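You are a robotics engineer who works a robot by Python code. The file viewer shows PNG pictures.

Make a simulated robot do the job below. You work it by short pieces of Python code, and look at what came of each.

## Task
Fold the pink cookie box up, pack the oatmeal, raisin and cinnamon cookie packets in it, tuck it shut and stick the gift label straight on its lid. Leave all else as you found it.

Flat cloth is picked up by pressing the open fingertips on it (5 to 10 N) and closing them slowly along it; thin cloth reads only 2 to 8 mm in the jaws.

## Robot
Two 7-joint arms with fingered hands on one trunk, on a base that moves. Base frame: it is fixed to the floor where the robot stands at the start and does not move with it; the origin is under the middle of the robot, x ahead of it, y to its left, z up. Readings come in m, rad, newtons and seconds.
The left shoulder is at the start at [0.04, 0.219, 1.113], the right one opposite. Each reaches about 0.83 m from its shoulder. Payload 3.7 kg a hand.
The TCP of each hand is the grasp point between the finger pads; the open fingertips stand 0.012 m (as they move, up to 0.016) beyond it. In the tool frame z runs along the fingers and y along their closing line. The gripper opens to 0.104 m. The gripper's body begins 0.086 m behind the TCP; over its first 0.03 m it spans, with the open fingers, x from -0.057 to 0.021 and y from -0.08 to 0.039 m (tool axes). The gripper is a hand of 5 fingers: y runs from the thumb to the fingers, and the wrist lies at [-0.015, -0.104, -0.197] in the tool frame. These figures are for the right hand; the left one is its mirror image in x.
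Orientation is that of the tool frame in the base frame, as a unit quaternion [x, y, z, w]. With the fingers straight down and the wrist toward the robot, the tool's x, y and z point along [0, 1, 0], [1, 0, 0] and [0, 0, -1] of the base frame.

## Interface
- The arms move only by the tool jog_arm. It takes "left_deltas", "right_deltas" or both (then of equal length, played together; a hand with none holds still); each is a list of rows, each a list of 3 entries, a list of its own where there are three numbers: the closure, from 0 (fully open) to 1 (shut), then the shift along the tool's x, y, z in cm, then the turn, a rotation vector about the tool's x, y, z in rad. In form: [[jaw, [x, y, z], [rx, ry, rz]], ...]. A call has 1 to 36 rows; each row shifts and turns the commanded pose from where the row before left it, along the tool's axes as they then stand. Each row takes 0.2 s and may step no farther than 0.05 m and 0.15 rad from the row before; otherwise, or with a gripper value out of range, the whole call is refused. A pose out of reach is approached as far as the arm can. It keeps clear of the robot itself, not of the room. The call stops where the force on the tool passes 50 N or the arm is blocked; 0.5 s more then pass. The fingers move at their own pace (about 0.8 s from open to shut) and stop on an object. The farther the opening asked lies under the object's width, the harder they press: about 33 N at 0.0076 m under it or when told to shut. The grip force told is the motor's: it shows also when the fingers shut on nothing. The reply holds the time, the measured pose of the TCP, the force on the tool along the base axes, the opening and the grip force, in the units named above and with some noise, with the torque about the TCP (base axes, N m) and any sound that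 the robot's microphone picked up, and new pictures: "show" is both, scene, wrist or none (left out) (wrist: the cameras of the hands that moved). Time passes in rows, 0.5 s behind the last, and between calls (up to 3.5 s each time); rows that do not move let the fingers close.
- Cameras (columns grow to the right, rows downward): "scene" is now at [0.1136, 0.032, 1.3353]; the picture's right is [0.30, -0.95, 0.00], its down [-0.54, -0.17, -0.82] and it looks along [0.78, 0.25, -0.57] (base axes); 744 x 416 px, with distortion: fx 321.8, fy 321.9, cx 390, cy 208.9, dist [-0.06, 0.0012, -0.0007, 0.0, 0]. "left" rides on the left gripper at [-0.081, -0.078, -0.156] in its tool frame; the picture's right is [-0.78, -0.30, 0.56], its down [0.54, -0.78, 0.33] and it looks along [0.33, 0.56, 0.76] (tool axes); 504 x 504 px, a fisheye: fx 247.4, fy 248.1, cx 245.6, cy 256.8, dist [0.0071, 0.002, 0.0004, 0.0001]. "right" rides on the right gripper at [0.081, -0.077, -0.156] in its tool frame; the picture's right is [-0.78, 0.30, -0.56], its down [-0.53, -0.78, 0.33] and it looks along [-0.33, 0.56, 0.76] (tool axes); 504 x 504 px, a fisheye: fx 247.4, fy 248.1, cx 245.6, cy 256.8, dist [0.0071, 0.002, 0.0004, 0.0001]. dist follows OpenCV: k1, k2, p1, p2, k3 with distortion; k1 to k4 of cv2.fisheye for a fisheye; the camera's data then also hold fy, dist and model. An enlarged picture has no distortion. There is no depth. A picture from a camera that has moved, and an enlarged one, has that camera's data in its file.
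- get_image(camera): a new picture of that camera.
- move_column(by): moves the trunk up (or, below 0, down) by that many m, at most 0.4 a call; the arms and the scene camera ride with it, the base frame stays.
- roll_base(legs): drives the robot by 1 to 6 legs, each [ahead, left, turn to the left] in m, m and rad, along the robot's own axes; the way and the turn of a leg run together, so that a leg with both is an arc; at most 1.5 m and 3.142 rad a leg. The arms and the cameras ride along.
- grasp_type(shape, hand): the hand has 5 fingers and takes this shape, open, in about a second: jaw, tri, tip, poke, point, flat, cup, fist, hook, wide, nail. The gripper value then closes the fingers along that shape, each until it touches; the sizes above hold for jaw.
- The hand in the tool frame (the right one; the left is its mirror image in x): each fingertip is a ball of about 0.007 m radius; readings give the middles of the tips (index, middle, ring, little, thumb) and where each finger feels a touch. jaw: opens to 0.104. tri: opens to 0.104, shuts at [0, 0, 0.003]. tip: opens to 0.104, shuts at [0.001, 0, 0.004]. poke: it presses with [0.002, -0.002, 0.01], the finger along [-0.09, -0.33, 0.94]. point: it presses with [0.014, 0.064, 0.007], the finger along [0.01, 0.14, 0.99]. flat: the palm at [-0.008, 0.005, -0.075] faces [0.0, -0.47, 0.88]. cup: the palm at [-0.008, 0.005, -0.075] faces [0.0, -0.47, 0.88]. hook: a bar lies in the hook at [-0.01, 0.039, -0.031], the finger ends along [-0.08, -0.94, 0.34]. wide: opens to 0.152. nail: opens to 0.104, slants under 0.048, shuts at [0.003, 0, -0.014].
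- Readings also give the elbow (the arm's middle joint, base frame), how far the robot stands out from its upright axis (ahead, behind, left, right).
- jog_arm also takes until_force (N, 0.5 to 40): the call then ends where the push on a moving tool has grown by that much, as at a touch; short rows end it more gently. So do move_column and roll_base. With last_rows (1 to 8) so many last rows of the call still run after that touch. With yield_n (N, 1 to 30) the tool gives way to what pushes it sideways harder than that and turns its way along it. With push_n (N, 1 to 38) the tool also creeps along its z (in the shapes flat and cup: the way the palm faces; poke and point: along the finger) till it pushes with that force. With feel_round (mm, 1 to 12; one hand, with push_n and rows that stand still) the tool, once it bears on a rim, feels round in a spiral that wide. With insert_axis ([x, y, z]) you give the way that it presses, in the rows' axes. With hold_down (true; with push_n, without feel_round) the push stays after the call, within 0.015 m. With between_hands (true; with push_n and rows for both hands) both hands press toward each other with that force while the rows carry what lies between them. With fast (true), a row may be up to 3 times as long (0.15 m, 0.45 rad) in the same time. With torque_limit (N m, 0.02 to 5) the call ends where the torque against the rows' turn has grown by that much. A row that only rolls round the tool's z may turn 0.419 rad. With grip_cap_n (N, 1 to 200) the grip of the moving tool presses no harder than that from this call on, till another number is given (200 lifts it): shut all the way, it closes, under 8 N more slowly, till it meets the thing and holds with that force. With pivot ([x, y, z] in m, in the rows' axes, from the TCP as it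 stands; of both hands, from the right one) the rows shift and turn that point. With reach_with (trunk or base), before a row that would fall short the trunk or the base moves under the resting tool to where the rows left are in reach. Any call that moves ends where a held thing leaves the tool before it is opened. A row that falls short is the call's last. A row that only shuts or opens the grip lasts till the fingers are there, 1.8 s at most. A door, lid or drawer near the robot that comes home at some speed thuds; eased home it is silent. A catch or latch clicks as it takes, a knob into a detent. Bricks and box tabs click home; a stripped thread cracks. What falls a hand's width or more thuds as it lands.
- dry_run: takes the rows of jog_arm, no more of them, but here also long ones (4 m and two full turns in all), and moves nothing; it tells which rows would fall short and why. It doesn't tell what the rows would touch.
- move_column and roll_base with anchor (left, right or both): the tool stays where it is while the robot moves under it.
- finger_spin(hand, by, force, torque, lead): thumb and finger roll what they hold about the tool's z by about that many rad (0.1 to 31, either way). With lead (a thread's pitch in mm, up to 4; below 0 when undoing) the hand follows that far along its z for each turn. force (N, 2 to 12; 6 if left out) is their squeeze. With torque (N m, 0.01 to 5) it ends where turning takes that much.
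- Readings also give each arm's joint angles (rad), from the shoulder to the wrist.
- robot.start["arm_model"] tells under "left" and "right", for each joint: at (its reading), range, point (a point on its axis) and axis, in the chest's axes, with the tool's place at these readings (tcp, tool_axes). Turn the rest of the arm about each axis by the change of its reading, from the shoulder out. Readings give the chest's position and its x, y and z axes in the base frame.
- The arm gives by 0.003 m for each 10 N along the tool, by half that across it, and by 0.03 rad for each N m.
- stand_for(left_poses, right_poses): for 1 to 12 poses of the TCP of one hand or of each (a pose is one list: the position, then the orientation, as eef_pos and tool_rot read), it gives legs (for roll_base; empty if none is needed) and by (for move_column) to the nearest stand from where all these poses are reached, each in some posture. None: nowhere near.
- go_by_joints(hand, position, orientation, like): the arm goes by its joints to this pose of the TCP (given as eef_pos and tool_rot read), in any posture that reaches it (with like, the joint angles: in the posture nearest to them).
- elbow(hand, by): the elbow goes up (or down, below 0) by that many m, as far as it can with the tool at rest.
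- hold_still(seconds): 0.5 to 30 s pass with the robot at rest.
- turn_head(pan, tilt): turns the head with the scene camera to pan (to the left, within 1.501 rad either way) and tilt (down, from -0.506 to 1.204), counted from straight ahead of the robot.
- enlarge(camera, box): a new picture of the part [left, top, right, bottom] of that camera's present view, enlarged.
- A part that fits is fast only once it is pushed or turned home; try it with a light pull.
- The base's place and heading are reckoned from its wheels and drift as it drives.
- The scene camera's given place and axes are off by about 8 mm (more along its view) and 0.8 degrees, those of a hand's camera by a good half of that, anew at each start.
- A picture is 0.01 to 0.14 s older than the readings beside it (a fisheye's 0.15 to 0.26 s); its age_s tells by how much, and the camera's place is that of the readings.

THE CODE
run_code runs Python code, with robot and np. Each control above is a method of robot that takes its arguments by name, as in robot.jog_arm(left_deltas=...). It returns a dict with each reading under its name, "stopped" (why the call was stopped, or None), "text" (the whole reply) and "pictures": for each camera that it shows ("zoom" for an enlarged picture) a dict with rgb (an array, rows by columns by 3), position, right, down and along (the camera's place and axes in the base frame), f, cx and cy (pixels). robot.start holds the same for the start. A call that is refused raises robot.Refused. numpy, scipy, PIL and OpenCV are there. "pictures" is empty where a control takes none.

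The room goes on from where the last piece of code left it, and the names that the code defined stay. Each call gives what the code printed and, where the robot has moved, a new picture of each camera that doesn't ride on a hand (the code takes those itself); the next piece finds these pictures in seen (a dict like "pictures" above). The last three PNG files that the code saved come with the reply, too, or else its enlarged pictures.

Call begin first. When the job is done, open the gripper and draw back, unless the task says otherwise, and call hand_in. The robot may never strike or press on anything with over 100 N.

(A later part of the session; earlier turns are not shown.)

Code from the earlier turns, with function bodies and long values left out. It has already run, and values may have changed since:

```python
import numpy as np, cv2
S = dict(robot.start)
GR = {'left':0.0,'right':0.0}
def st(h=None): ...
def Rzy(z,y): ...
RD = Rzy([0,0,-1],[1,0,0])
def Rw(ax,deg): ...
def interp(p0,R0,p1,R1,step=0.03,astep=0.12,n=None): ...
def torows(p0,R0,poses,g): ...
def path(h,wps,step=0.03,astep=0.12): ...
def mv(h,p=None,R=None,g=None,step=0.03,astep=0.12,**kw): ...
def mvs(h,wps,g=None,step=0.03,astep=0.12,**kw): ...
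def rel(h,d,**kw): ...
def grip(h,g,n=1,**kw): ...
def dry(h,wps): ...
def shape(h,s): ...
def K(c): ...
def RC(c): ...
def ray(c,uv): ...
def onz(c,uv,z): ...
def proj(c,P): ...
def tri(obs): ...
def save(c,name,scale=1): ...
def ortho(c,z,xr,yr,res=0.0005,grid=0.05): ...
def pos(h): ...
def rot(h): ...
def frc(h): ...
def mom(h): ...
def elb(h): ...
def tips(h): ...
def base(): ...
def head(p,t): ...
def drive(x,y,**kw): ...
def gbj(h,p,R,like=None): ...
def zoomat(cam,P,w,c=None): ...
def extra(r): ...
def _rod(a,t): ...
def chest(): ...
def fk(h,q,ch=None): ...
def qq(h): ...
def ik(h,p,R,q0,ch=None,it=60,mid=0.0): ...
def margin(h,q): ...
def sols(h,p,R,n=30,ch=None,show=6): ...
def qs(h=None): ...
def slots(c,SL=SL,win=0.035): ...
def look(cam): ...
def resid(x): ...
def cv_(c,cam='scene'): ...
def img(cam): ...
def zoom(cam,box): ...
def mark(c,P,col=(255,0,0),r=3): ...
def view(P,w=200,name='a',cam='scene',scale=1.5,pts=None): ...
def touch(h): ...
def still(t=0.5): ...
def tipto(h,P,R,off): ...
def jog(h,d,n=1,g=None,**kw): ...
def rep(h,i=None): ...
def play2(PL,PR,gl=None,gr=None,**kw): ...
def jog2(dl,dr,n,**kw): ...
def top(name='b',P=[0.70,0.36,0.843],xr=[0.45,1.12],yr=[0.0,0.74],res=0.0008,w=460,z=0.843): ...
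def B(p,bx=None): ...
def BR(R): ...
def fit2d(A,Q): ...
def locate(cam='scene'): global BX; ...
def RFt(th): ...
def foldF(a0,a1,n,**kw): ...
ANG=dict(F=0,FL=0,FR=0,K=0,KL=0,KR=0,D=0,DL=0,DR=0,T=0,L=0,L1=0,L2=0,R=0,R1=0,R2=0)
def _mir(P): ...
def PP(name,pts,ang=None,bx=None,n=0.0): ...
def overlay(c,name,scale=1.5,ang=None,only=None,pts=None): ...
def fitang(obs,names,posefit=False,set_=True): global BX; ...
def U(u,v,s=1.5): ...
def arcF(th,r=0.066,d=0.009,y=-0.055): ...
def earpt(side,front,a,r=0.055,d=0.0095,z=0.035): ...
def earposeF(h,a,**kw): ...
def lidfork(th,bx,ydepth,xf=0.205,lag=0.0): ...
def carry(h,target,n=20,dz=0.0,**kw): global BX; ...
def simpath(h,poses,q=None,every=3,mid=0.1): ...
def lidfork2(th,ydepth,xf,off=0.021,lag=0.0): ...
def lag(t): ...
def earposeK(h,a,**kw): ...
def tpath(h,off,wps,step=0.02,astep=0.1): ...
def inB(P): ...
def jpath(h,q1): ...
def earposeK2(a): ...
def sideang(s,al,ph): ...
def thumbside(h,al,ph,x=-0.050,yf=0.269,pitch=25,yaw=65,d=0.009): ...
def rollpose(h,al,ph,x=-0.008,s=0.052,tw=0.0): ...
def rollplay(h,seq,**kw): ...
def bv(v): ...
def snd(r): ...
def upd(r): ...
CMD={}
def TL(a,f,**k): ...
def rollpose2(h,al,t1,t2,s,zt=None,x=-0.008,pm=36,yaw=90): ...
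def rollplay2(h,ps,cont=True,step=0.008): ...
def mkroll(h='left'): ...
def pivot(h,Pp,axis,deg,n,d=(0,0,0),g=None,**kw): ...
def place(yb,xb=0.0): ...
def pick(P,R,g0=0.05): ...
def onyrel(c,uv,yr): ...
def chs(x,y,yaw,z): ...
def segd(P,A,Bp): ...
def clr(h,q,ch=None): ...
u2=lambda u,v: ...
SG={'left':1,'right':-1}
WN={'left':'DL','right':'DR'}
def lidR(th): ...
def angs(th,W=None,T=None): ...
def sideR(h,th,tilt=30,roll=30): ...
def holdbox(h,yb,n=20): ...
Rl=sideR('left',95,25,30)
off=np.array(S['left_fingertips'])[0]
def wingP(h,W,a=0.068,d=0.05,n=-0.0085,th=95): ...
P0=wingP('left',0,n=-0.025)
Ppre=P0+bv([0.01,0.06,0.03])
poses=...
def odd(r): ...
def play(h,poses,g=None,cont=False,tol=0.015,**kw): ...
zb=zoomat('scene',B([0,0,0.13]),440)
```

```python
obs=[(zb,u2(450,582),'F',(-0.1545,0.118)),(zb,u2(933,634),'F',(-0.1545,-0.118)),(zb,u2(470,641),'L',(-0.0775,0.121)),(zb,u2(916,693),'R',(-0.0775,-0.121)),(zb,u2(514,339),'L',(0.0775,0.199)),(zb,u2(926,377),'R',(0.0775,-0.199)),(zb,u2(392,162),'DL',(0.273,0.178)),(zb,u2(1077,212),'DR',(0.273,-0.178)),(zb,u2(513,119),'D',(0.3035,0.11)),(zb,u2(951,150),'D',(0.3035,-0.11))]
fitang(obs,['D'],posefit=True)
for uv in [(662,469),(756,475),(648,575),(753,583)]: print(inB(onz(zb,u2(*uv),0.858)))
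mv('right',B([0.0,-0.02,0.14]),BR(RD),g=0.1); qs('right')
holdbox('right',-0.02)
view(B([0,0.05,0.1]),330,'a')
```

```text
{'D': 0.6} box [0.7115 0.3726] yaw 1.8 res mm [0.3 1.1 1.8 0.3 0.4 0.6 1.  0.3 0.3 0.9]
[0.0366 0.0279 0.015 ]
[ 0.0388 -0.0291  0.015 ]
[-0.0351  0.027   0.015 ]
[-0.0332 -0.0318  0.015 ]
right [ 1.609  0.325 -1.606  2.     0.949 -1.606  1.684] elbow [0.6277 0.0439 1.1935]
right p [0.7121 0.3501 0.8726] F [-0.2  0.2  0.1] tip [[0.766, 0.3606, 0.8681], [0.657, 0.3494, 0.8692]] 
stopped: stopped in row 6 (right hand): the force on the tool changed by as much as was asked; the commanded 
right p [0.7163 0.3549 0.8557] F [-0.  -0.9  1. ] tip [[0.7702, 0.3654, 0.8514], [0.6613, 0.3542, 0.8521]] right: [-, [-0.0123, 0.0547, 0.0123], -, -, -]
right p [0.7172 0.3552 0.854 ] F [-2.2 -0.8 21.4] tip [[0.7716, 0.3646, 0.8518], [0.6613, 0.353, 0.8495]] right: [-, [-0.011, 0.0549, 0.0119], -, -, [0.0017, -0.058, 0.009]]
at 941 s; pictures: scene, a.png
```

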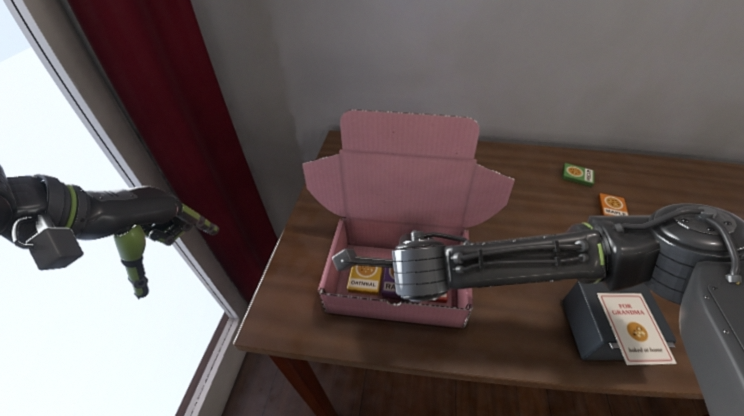

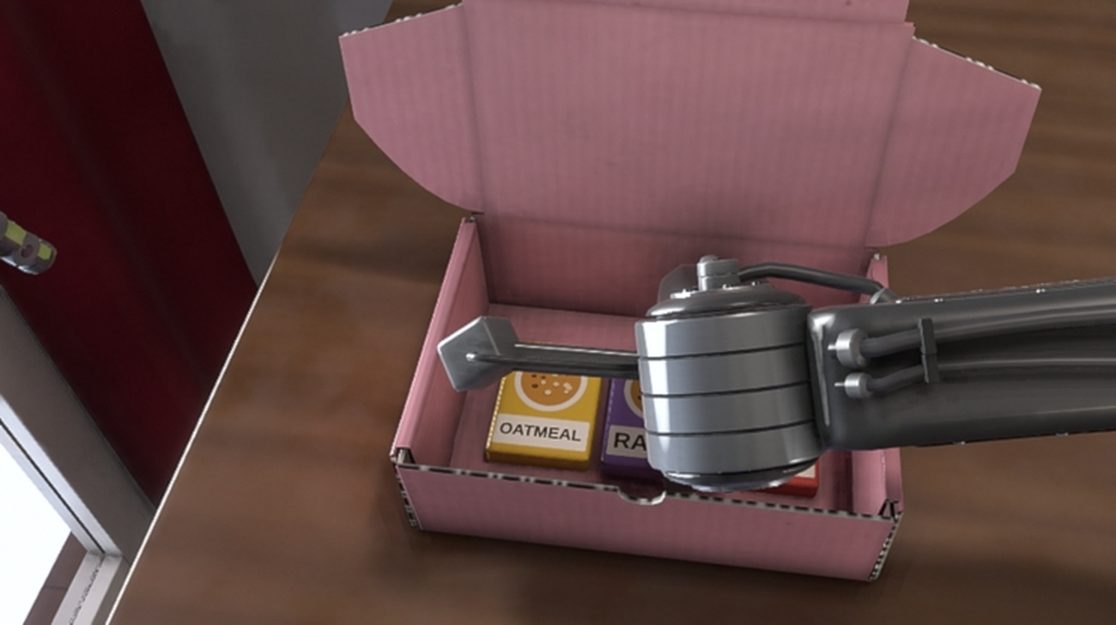

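```python
ANG['D']=0.5
Rl=sideR('left',95,25,35); offL=np.array(S['left_fingertips'])[0]
P0=wingP('left',0,n=-0.022); Ppre=P0+bv([0.01,0.055,0.03])
poses=tpath('left',offL,[([0.72,0.65,1.04],sideR('left',95,25,60)),(Ppre,Rl)],step=0.03)
play('left',poses,g=0.0); qs('left'); rep('left')
play('left',tpath('left',offL,[(P0,Rl)],step=0.015),until_force=3); rep('left'); print(P0)
view(B([0.03,0.12,0.12]),260,'a'); cl=img('left'); save(cl,'b',1.5)
```

```text
left [ 1.023  0.955 -0.798  1.199  2.169 -1.354  0.012] elbow [0.4648 0.8052 1.0855]
left p [0.7767 0.6143 1.0197] F [ 0.8 -0.8  0.1] tip [[0.8291, 0.5908, 1.0138], [0.7224, 0.6351, 1.0228]] 
left p [0.7622 0.5599 0.9923] F [-0.6  0.1  0.1] tip [[0.8147, 0.5365, 0.9864], [0.7079, 0.5806, 0.9954]] 
[0.8176 0.5361 0.985 ]
at 947 s; pictures: scene, a.png, b.png
```

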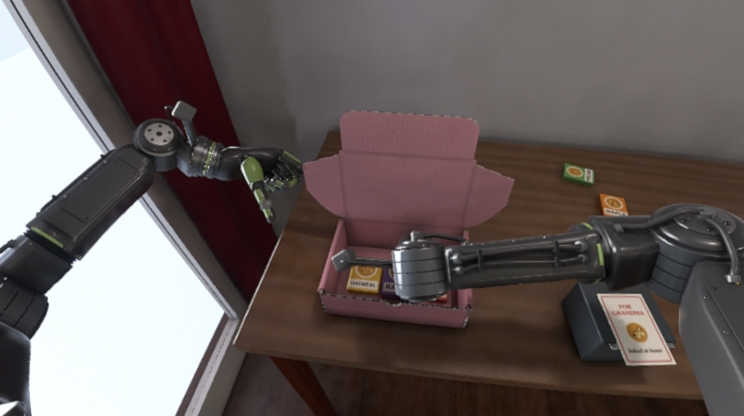

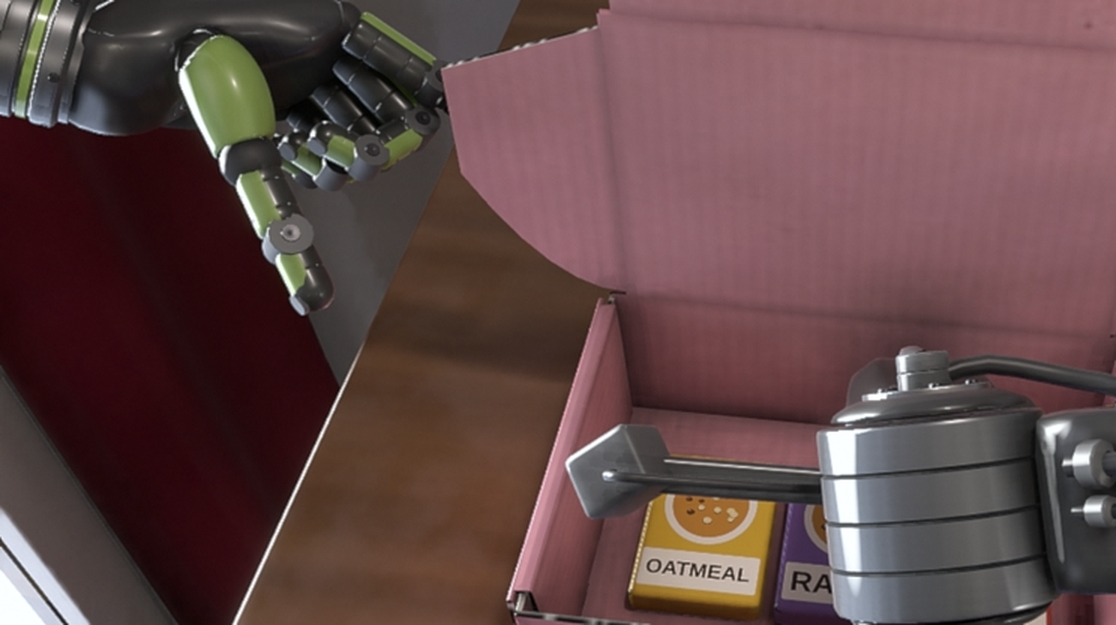

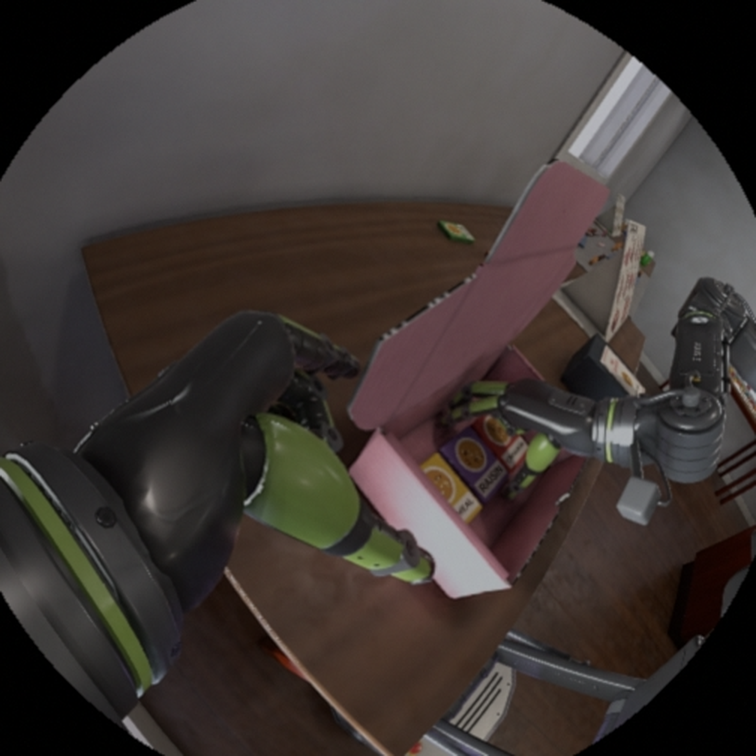

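```python
play('left',tpath('left',offL,[(wingP('left',W),Rl) for W in range(0,56,5)],step=0.015),until_force=7); rep('left')
z=zoomat('scene',B([0.03,0.1,0.12]),260); overlay(z,'a',ang={'DL':55},only=['D','DL','T']); cl=img('left'); save(cl,'b',1.5)
```

```text
left p [0.7079 0.5445 0.9969] F [2.9 2.6 0.5] tip [[0.7596, 0.5197, 0.9911], [0.6535, 0.5648, 0.9996]] left: [[-0.0015, 0.0527, 0.0074], -, -, -, -]
at 950 s; pictures: scene, a.png, b.png
```

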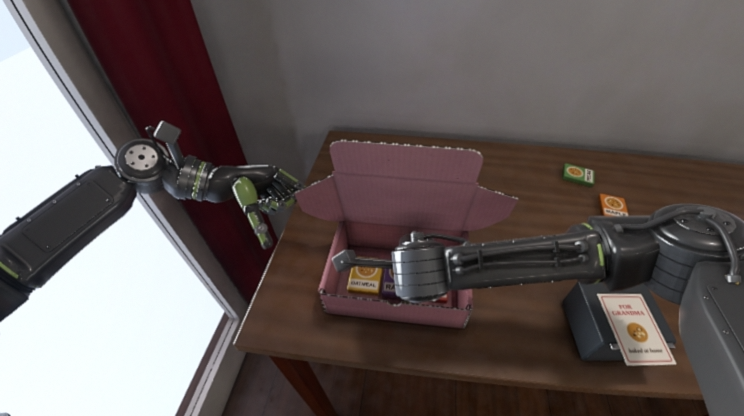

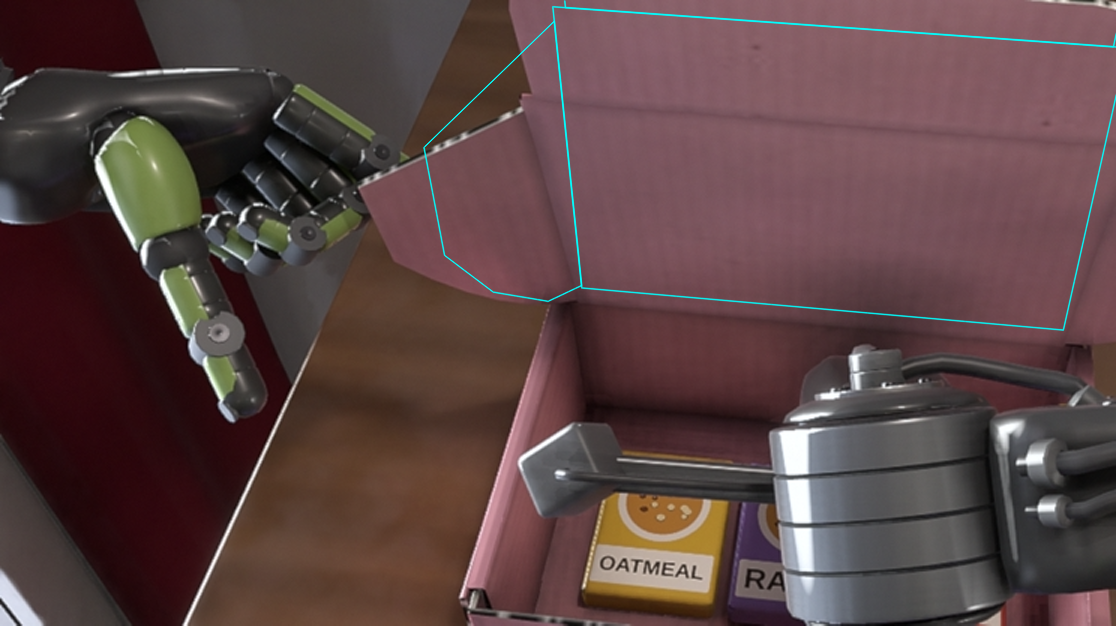

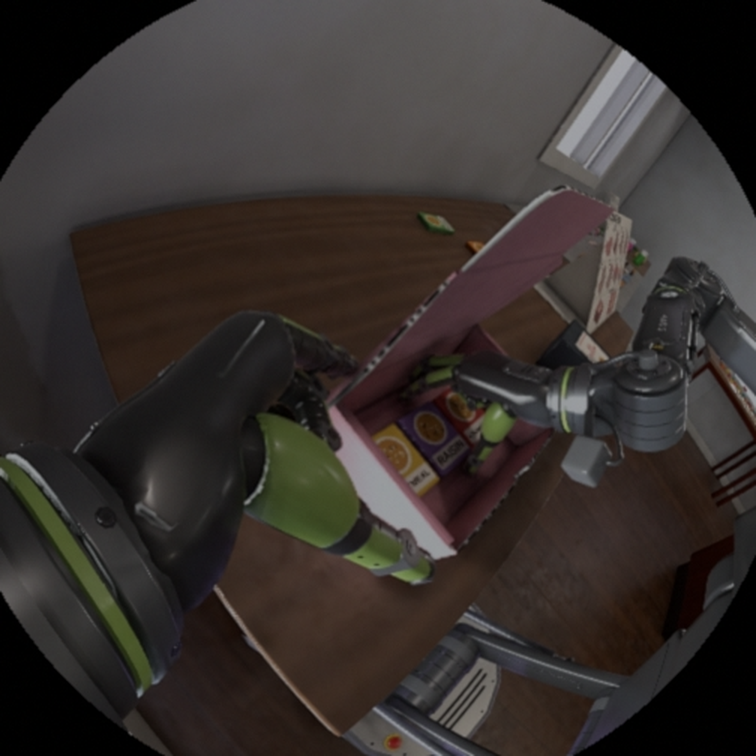

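```python
obs=[(z,U(360,184),'DL',(0.273,0.178)),(z,U(394,260),'DL',(0.219,0.178)),(z,U(523,95),'D',(0.3035,0.11)),(z,U(1083,345),'K',(0.1545,-0.118))]
fitang(obs,['K','D','DL'],set_=False)
overlay(z,'a',ang={'K':90,'D':12,'DL':28},only=['K','D','DL','T'])
```

```text
{'K': 90.9, 'D': 11.1, 'DL': 21.6} box [0.7115 0.3726] yaw 1.8 res mm [0.8 0.1 0.5 0.5]
at 950 s; pictures: a.png
```

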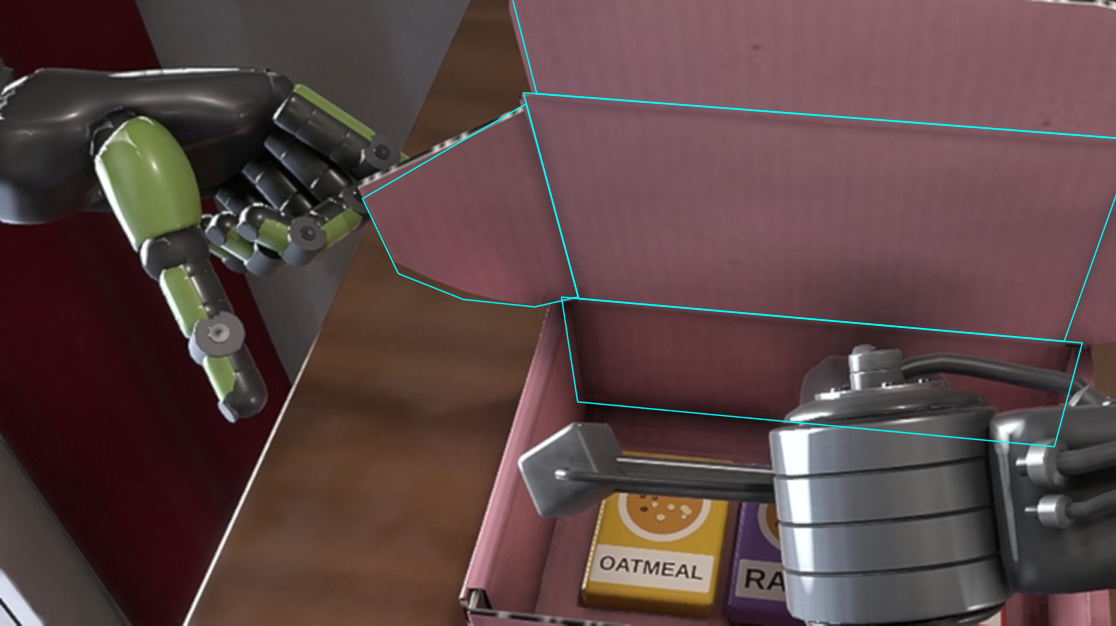

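```python
def wingP2(h,W,th,K,a=0.068,d=0.048,n=-0.0085): return PP(WN[h],(0.1545+a,SG[h]*(0.110+d)),{'K':K,'D':180-th-K,WN[h]:W},n=n)
wp=[(wingP2('left',W,th,K,d=d),Rl) for W,th,K,d in [(30,78,91,0.044),(40,78,91,0.046),(50,79,91,0.048),(60,80,91,0.048),(70,82,91,0.048)]]
play('left',tpath('left',offL,wp,step=0.005),until_force=7); rep('left')
z=zoomat('scene',B([0.03,0.1,0.12]),260); overlay(z,'a',ang={'K':91,'D':7,'DL':70},only=['D','DL','T']); cl=img('left'); save(cl,'b',1.5)
```

```text
stopped: stopped in row 11 (left hand): the force on the tool changed by as much as was asked; the commanded 
left p [0.6853 0.5406 0.9855] F [4.4 3.  0.5] tip [[0.736, 0.517, 0.9796], [0.6308, 0.5606, 0.9884]] left: [[-0.002, 0.0539, 0.0078], -, -, -, -]
at 953 s; pictures: scene, a.png, b.png
```

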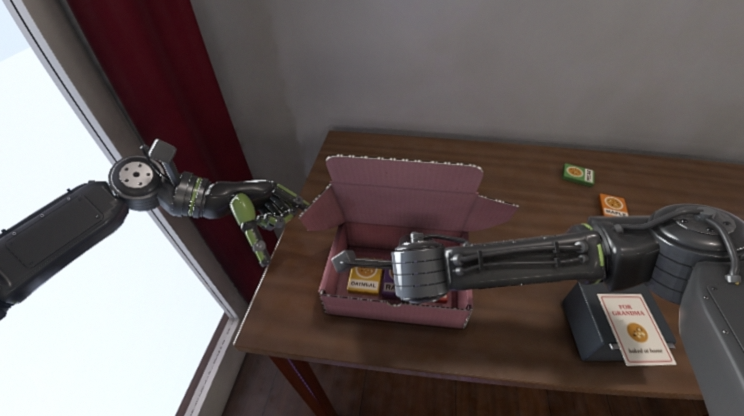

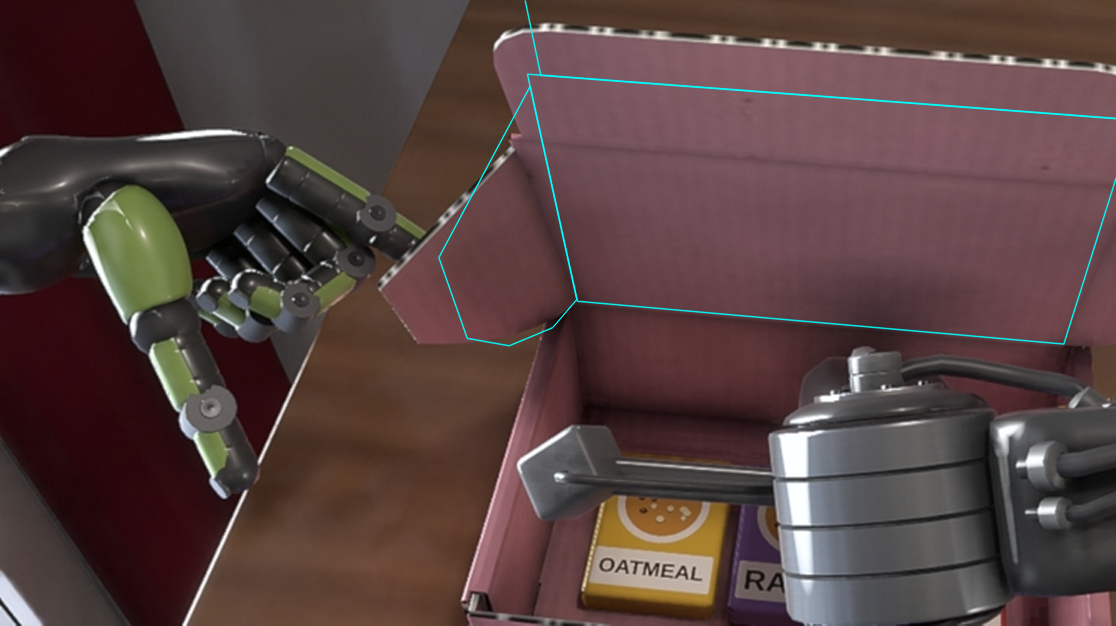

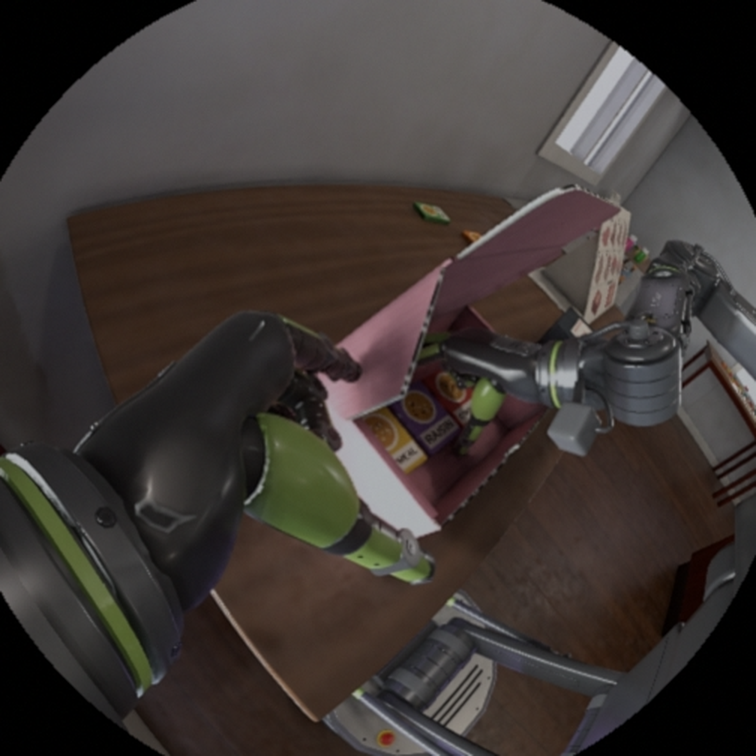

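```python
obs=[(z,U(379,290),'DL',(0.273,0.178)),(z,U(417,343),'DL',(0.219,0.178)),(z,U(511,135),'D',(0.3035,0.11)),(z,U(1083,347),'K',(0.1545,-0.118))]
fitang(obs,['K','D','DL'],set_=False)
print(inB(tips('left')[0]))
for i in range(3):
    r=jog('left',bv([0.003,-0.006,0.0015]),3,until_force=6); rep('left'); print(inB(tips('left')[0]))
    if r['stopped']: break
z=zoomat('scene',B([0.03,0.1,0.12]),260); save(z,'a',1.5); cl=img('left'); save(cl,'b',1.5)
```

```text
{'K': 91.8, 'D': 16.7, 'DL': 47.9} box [0.7115 0.3726] yaw 1.8 res mm [0.5 0.4 0.4 0.6]
[0.0291 0.1436 0.1366]
left p [0.6872 0.5343 0.986 ] F [0.5 2.6 2.8] tip [[0.7361, 0.5086, 0.9802], [0.6329, 0.555, 0.9893]] left: [[-0.0029, 0.0538, 0.0079], -, -, -, -]
[0.0289 0.1352 0.1372]
left p [0.6888 0.5297 0.9875] F [0.8 3.  0.6] tip [[0.7417, 0.5052, 0.981], [0.6346, 0.5504, 0.9908]] left: [[-0.0023, 0.0587, 0.0064], -, -, -, -]
[0.0344 0.1315 0.138 ]
left p [0.6914 0.5236 0.988 ] F [0.6 2.8 1.8] tip [[0.7443, 0.4993, 0.9814], [0.6371, 0.5442, 0.9914]] left: [[-0.004, 0.0645, 0.0059], -, -, -, -]
[0.0369 0.1255 0.1384]
at 956 s; pictures: scene, a.png, b.png
```

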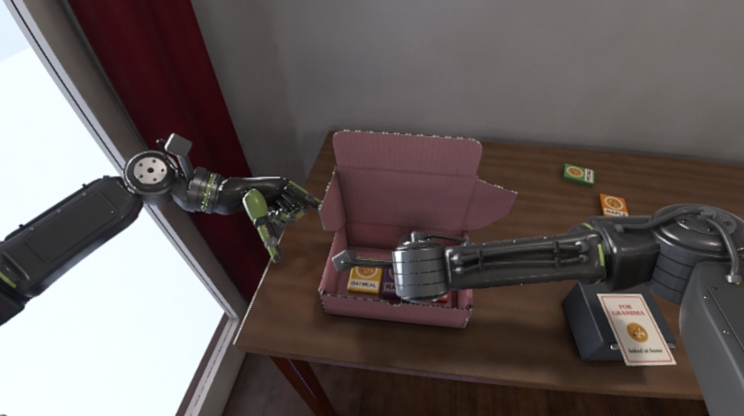

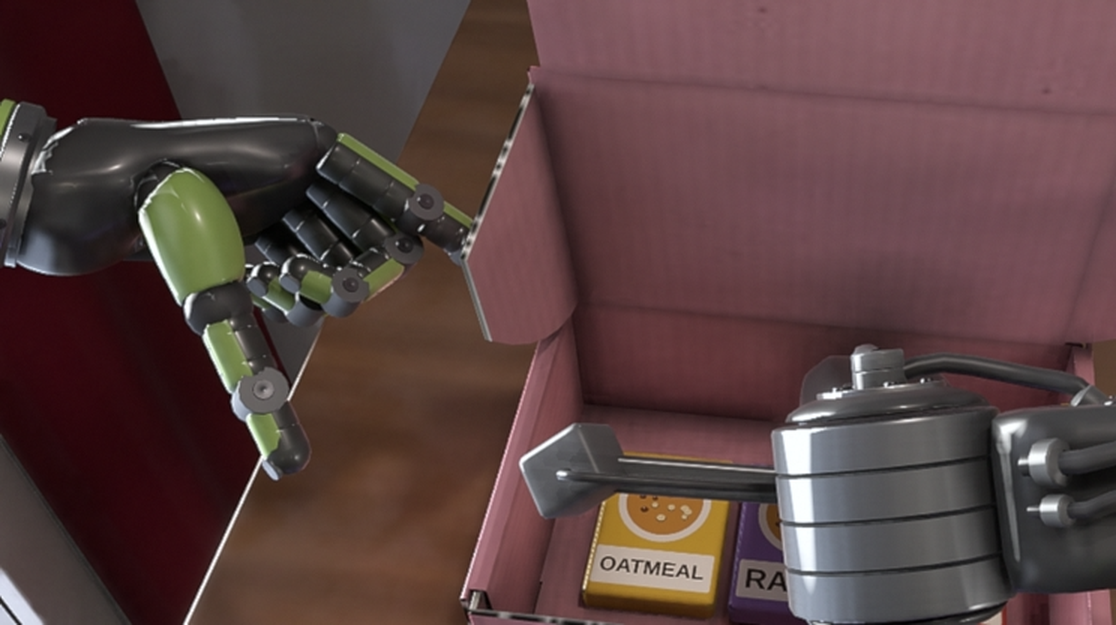

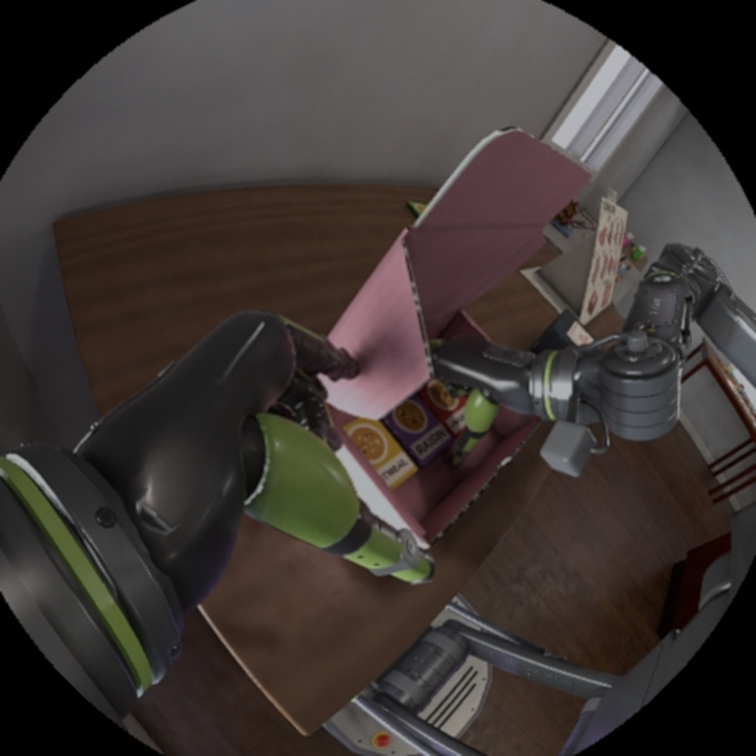

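```python
r=jog('left',bv([0.0,-0.012,0.0]),5,until_force=6); rep('left'); print(inB(tips('left')[0]))
z=zoomat('scene',B([0.03,0.1,0.12]),260); save(z,'a',1.5); z_pk=z
jog('left',bv([0.0,0.06,0.01]),8); rep('left')
z=zoomat('scene',B([0.03,0.1,0.12]),260); save(z,'b',1.5)
```

```text
left p [0.6905 0.512  0.9901] F [-0.1  2.9  0.1] tip [[0.7434, 0.4867, 0.9844], [0.6362, 0.5326, 0.9936]] left: [[-0.0022, 0.0661, 0.0047], -, -, -, -]
[0.0355 0.113  0.1414]
left p [0.6894 0.5693 0.9974] F [-0.4 -0.  -0.6] tip [[0.742, 0.5436, 0.9918], [0.6352, 0.5903, 1.0008]]
at 961 s; pictures: scene, a.png, b.png
```

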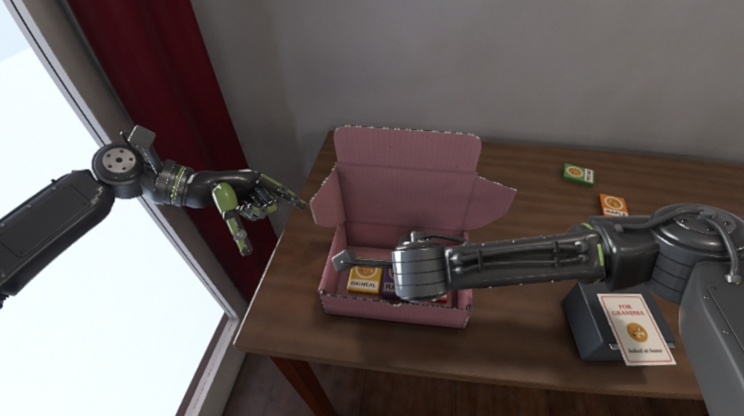

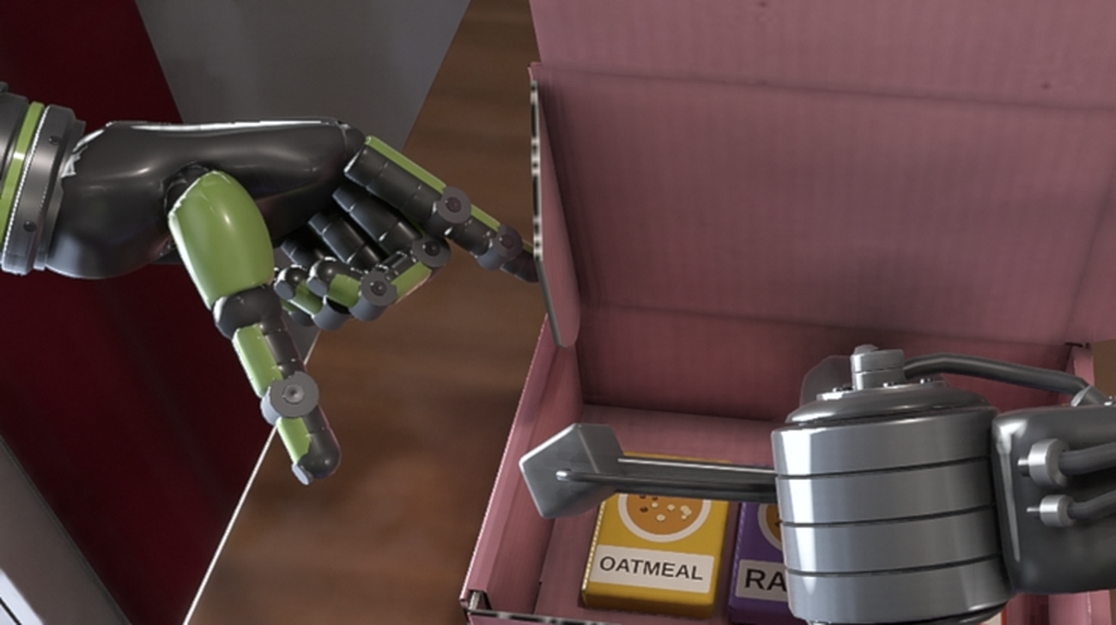

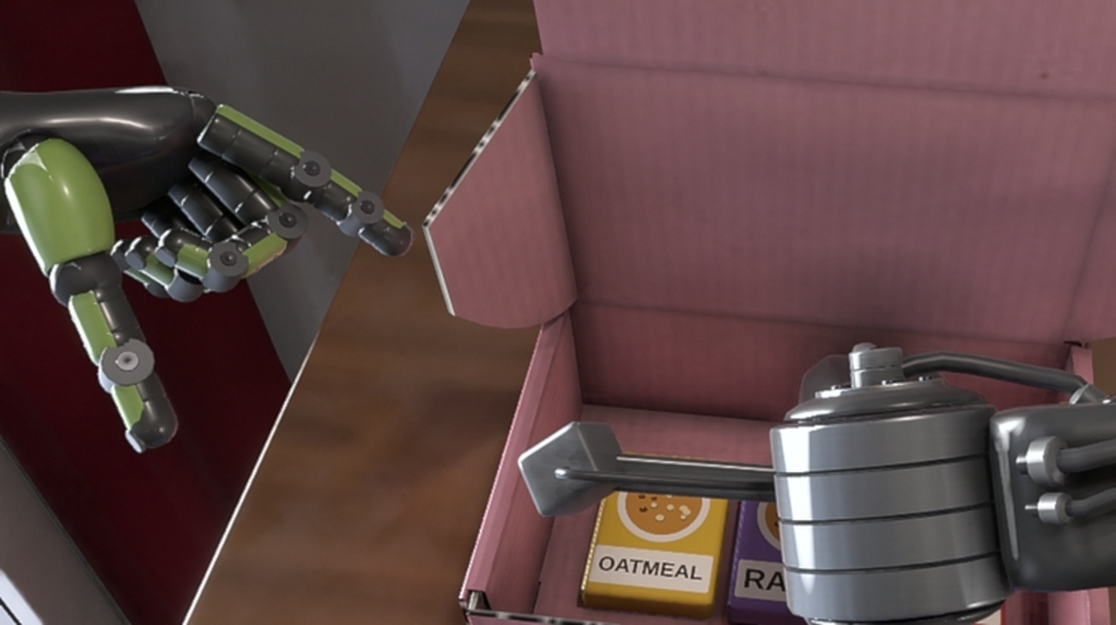

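```python
fitang([(z_pk,U(539,260),'DL',(0.273,0.178)),(z_pk,U(558,345),'DL',(0.219,0.178)),(z_pk,U(530,64),'D',(0.3035,0.11)),(z_pk,U(1083,344),'K',(0.1545,-0.118))],['K','D','DL'],set_=False)
fitang([(z,U(425,224),'DL',(0.273,0.178)),(z,U(450,314),'DL',(0.219,0.178)),(z,U(531,54),'D',(0.3035,0.11)),(z,U(1083,344),'K',(0.1545,-0.118))],['K','D','DL'])
mvs('left',[([0.66,0.62,1.03],Rw('z',-50)*Rw('y',-15)*RD)]); qs('left')
jog('right',[0,0,0.012],3); rep('right')
jog('right',[-0.005,0,0.03],2); jog('right',[-0.01,0,0.08],4); rep('right')
view(B([0,0.0,0.1]),380,'a')
```

```text
{'K': 90.7, 'D': 5.7, 'DL': 101.2} box [0.7115 0.3726] yaw 1.8 res mm [0.1 0.2 0.3 0.5]
{'K': 90.7, 'D': 3.6, 'DL': 63.0} box [0.7115 0.3726] yaw 1.8 res mm [0.4 0.4 0.8 0.7]
left [ 0.656  1.585 -0.588  2.115  2.028 -0.796 -0.538] elbow [0.3085 0.8681 1.1794]
right p [0.7168 0.3555 0.8538] F [-0.4  1.   1.1] tip [[0.7711, 0.365, 0.8505], [0.6625, 0.3536, 0.8502]] right: [-, [-0.0109, 0.0567, 0.0122], -, -, -]
right p [0.7016 0.3542 0.966 ] F [0.5 0.1 0.2] tip [[0.7558, 0.3637, 0.9624], [0.646, 0.3526, 0.9624]]
at 969 s; pictures: scene, a.png
```

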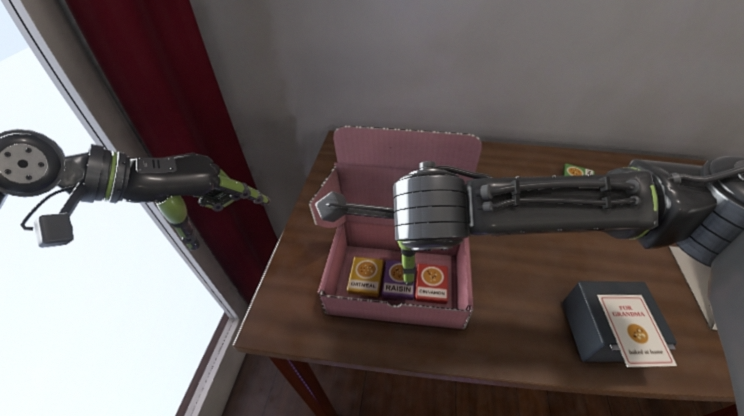

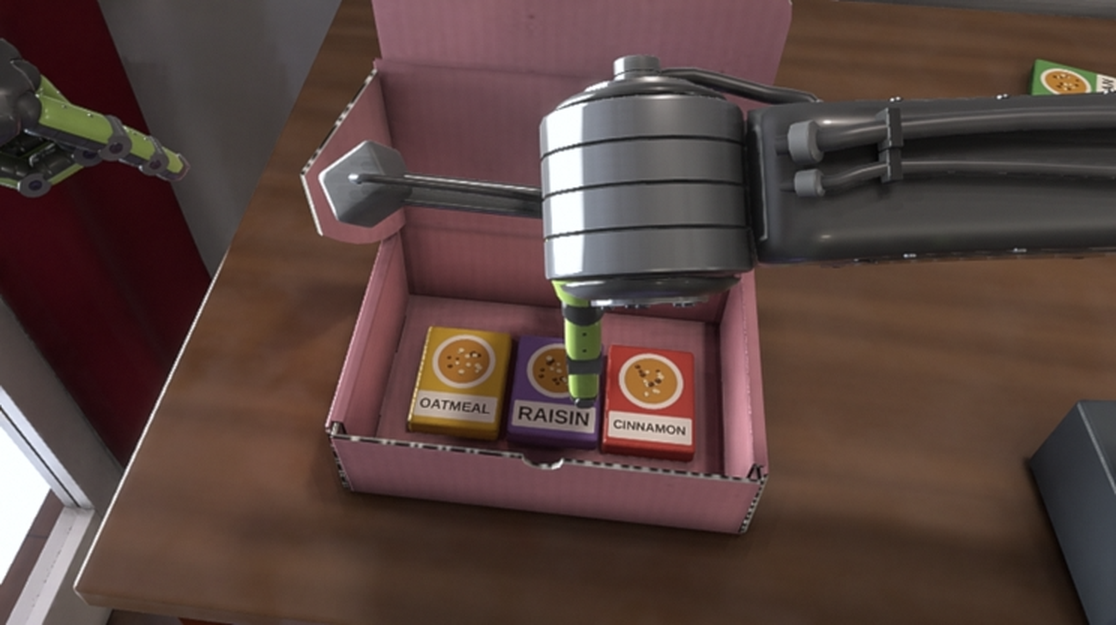

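```python
Rr_=sideR('right',88,25,35)
mvs('right',[([0.695,0.354,1.0],None),([0.70,0.12,1.03],Rw('z',15)*RD)]); qs('right')
shape('right','tip'); offR=np.array(S['right_fingertips'])[0]; print(offR)
P0=wingP2('right',0,85.7,90.7,a=0.066,d=0.05,n=-0.022); Ppre=P0+bv([0.01,-0.055,0.03])
poses=tpath('right',offR,[([0.77,0.09,1.04],sideR('right',88,25,60)),(Ppre,Rr_)],step=0.03)
simpath('right',poses+tpath('right',offR,[(wingP2('right',95,85,90),Rr_)])[-1:],every=3)
play('right',poses,g=0.0); qs('right')
shape('left','tri')
mvs('left',[([0.65,0.52,1.03],Rw('z',-20)*RD),([0.69,0.385,1.0],BR(RD))],g=0.1); qs('left')
holdbox('left',0.01)
play('right',tpath('right',offR,[(P0,Rr_)],step=0.015),until_force=3); rep('right'); print(P0)
view(B([0.03,-0.12,0.12]),260,'a'); cr=img('right'); save(cr,'b',1.5)
```

```text
right [ 1.607  1.215 -1.415  2.288  1.211 -1.278  0.894] elbow [ 0.4567 -0.1754  1.1855]
[0.0008 0.0563 0.0027]
0 [ 1.57  1.28 -1.38  2.24  1.31 -1.18  0.78] e 0.000 elb [ 0.44 -0.18  1.18] wr [0.61 0.05 1.23]
3 [ 1.44  1.39 -1.29  2.02  1.73 -1.    0.35] e 0.000 elb [ 0.41 -0.2   1.17] wr [ 0.65 -0.03  1.22]
6 [ 1.27  1.35 -1.19  1.78  2.1  -0.99  0.03] e 0.000 elb [ 0.42 -0.19  1.16] wr [ 0.69 -0.08  1.19]
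9 [ 1.04  1.15 -0.99  1.59  2.22 -1.01  0.01] e 0.000 elb [ 0.46 -0.17  1.11] wr [ 0.74 -0.07  1.14]
11 [ 0.81  1.12 -0.97  1.98  1.97 -0.68  0.31] e 0.000 elb [ 0.45 -0.16  1.08] wr [0.67 0.03 1.08]
right [ 1.297  1.15  -1.388  1.517  2.508 -0.925 -0.159] elbow [ 0.4741 -0.1645  1.1364]
left [ 1.386  0.447 -1.302  2.162  0.862 -1.831  1.511] elbow [0.5895 0.6796 1.1266]
left p [0.7126 0.385  0.8747] F [0.3 0.1 0.3] tip [[0.7628, 0.3786, 0.8681], [0.6574, 0.3832, 0.8724]] 
stopped: stopped in row 7 (left hand): the force on the tool changed by as much as was asked; the commanded p
left p [0.7129 0.3818 0.8553] F [ 0.1 -0.6  0.6] tip [[0.7653, 0.374, 0.8506], [0.6577, 0.3803, 0.8525]] left: [-, [0.013, 0.0565, 0.0126], -, -, -]
left p [0.7137 0.3829 0.8522] F [-2.5  2.6 20. ] tip [[0.7678, 0.3763, 0.8501], [0.6573, 0.382, 0.8475]] left: [-, [0.0102, 0.0547, 0.0114], -, -, [-0.0005, -0.0571, 0.0081]]
right p [0.7607 0.1886 0.9876] F [0.6 0.1 0.4] tip [[0.8091, 0.2161, 0.9884], [0.7073, 0.1638, 0.9847]] 
[0.809  0.2156 0.987 ]
at 994 s; pictures: scene, a.png, b.png
```

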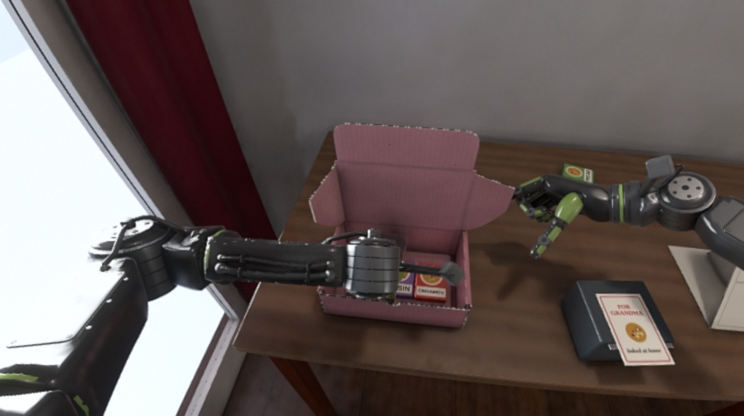

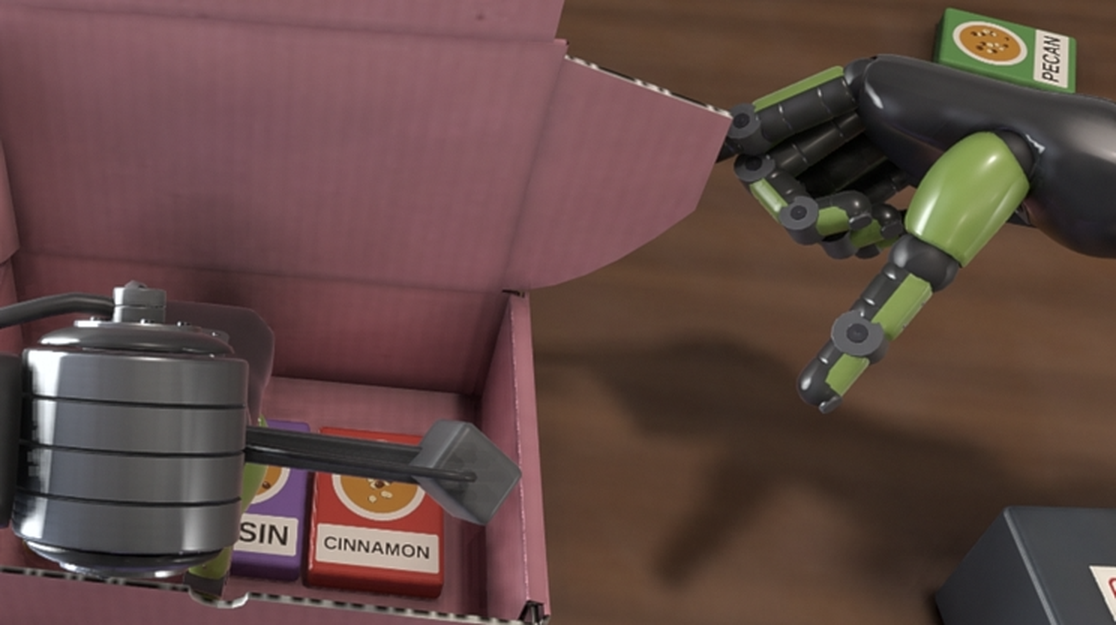

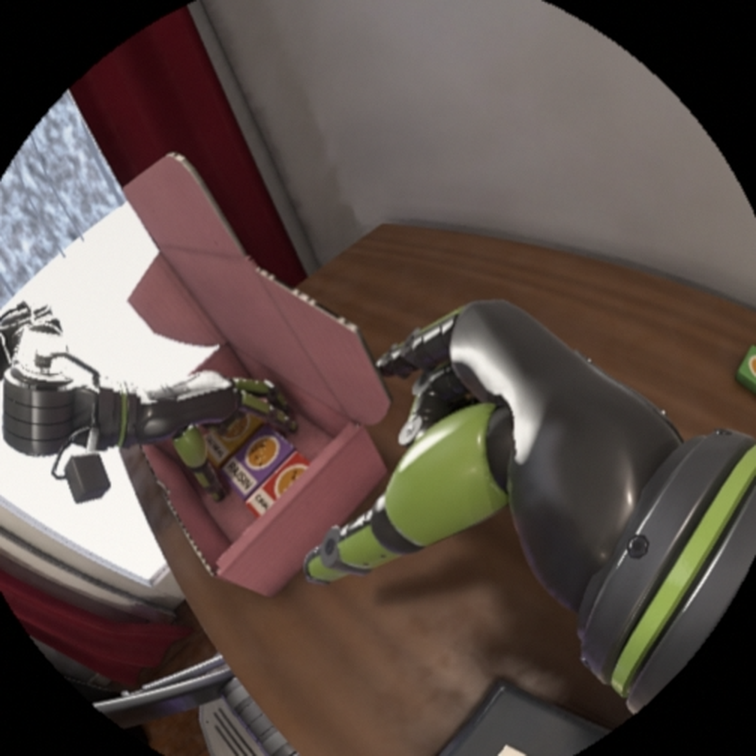

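```python
for P in [(0.088,-0.165),(0.062,-0.160),(0.044,-0.150),(0.036,-0.138),(0.035,-0.126)]:
    r=play('right',tpath('right',offR,[(B([P[0],P[1],0.139]),Rr_)],step=0.005),until_force=6); rep('right'); print(inB(tips('right')[0]))
    if r['stopped']: break
z=view(B([0.03,-0.1,0.12]),260,'a'); cr=img('right'); save(cr,'b',1.5)
```

```text
right p [0.7538 0.1832 0.9808] F [-0.5  0.   0.6] tip [[0.8022, 0.2108, 0.9816], [0.7004, 0.1584, 0.9779]] 
[ 0.0856 -0.1646  0.1386]
right p [0.7309 0.1857 0.9797] F [ 2.1 -0.7  0.2] tip [[0.784, 0.2137, 0.9807], [0.6775, 0.161, 0.9769]] right: [[0.0009, 0.057, 0.0038], -, -, -, -]
[ 0.0675 -0.1611  0.1377]
right p [0.7111 0.1948 0.9818] F [ 2.6 -2.6 -0.5] tip [[0.7645, 0.2222, 0.9813], [0.6575, 0.1704, 0.9791]] right: [[0.0001, 0.0568, 0.0054], -, -, -, -]
[ 0.0483 -0.152   0.1383]
  SOUND: heard: click, click
  | heard: click, click
right p [0.7043 0.2073 0.9811] F [ 4.9 -3.3 -1.5] tip [[0.7481, 0.2333, 0.9808], [0.6508, 0.1827, 0.9784]] right: [[0.0016, 0.0499, 0.0093], -, -, -, -]
[ 0.0322 -0.1404  0.1378]
right p [0.698  0.2227 0.98  ] F [ 1.6 -1.9  0.3] tip [[0.7391, 0.249, 0.9786], [0.6447, 0.1976, 0.9774]] right: [[0.0046, 0.0537, 0.0108], -, -, -, -]
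[ 0.0237 -0.1244  0.1356]
at 1002 s; pictures: scene, a.png, b.png
```

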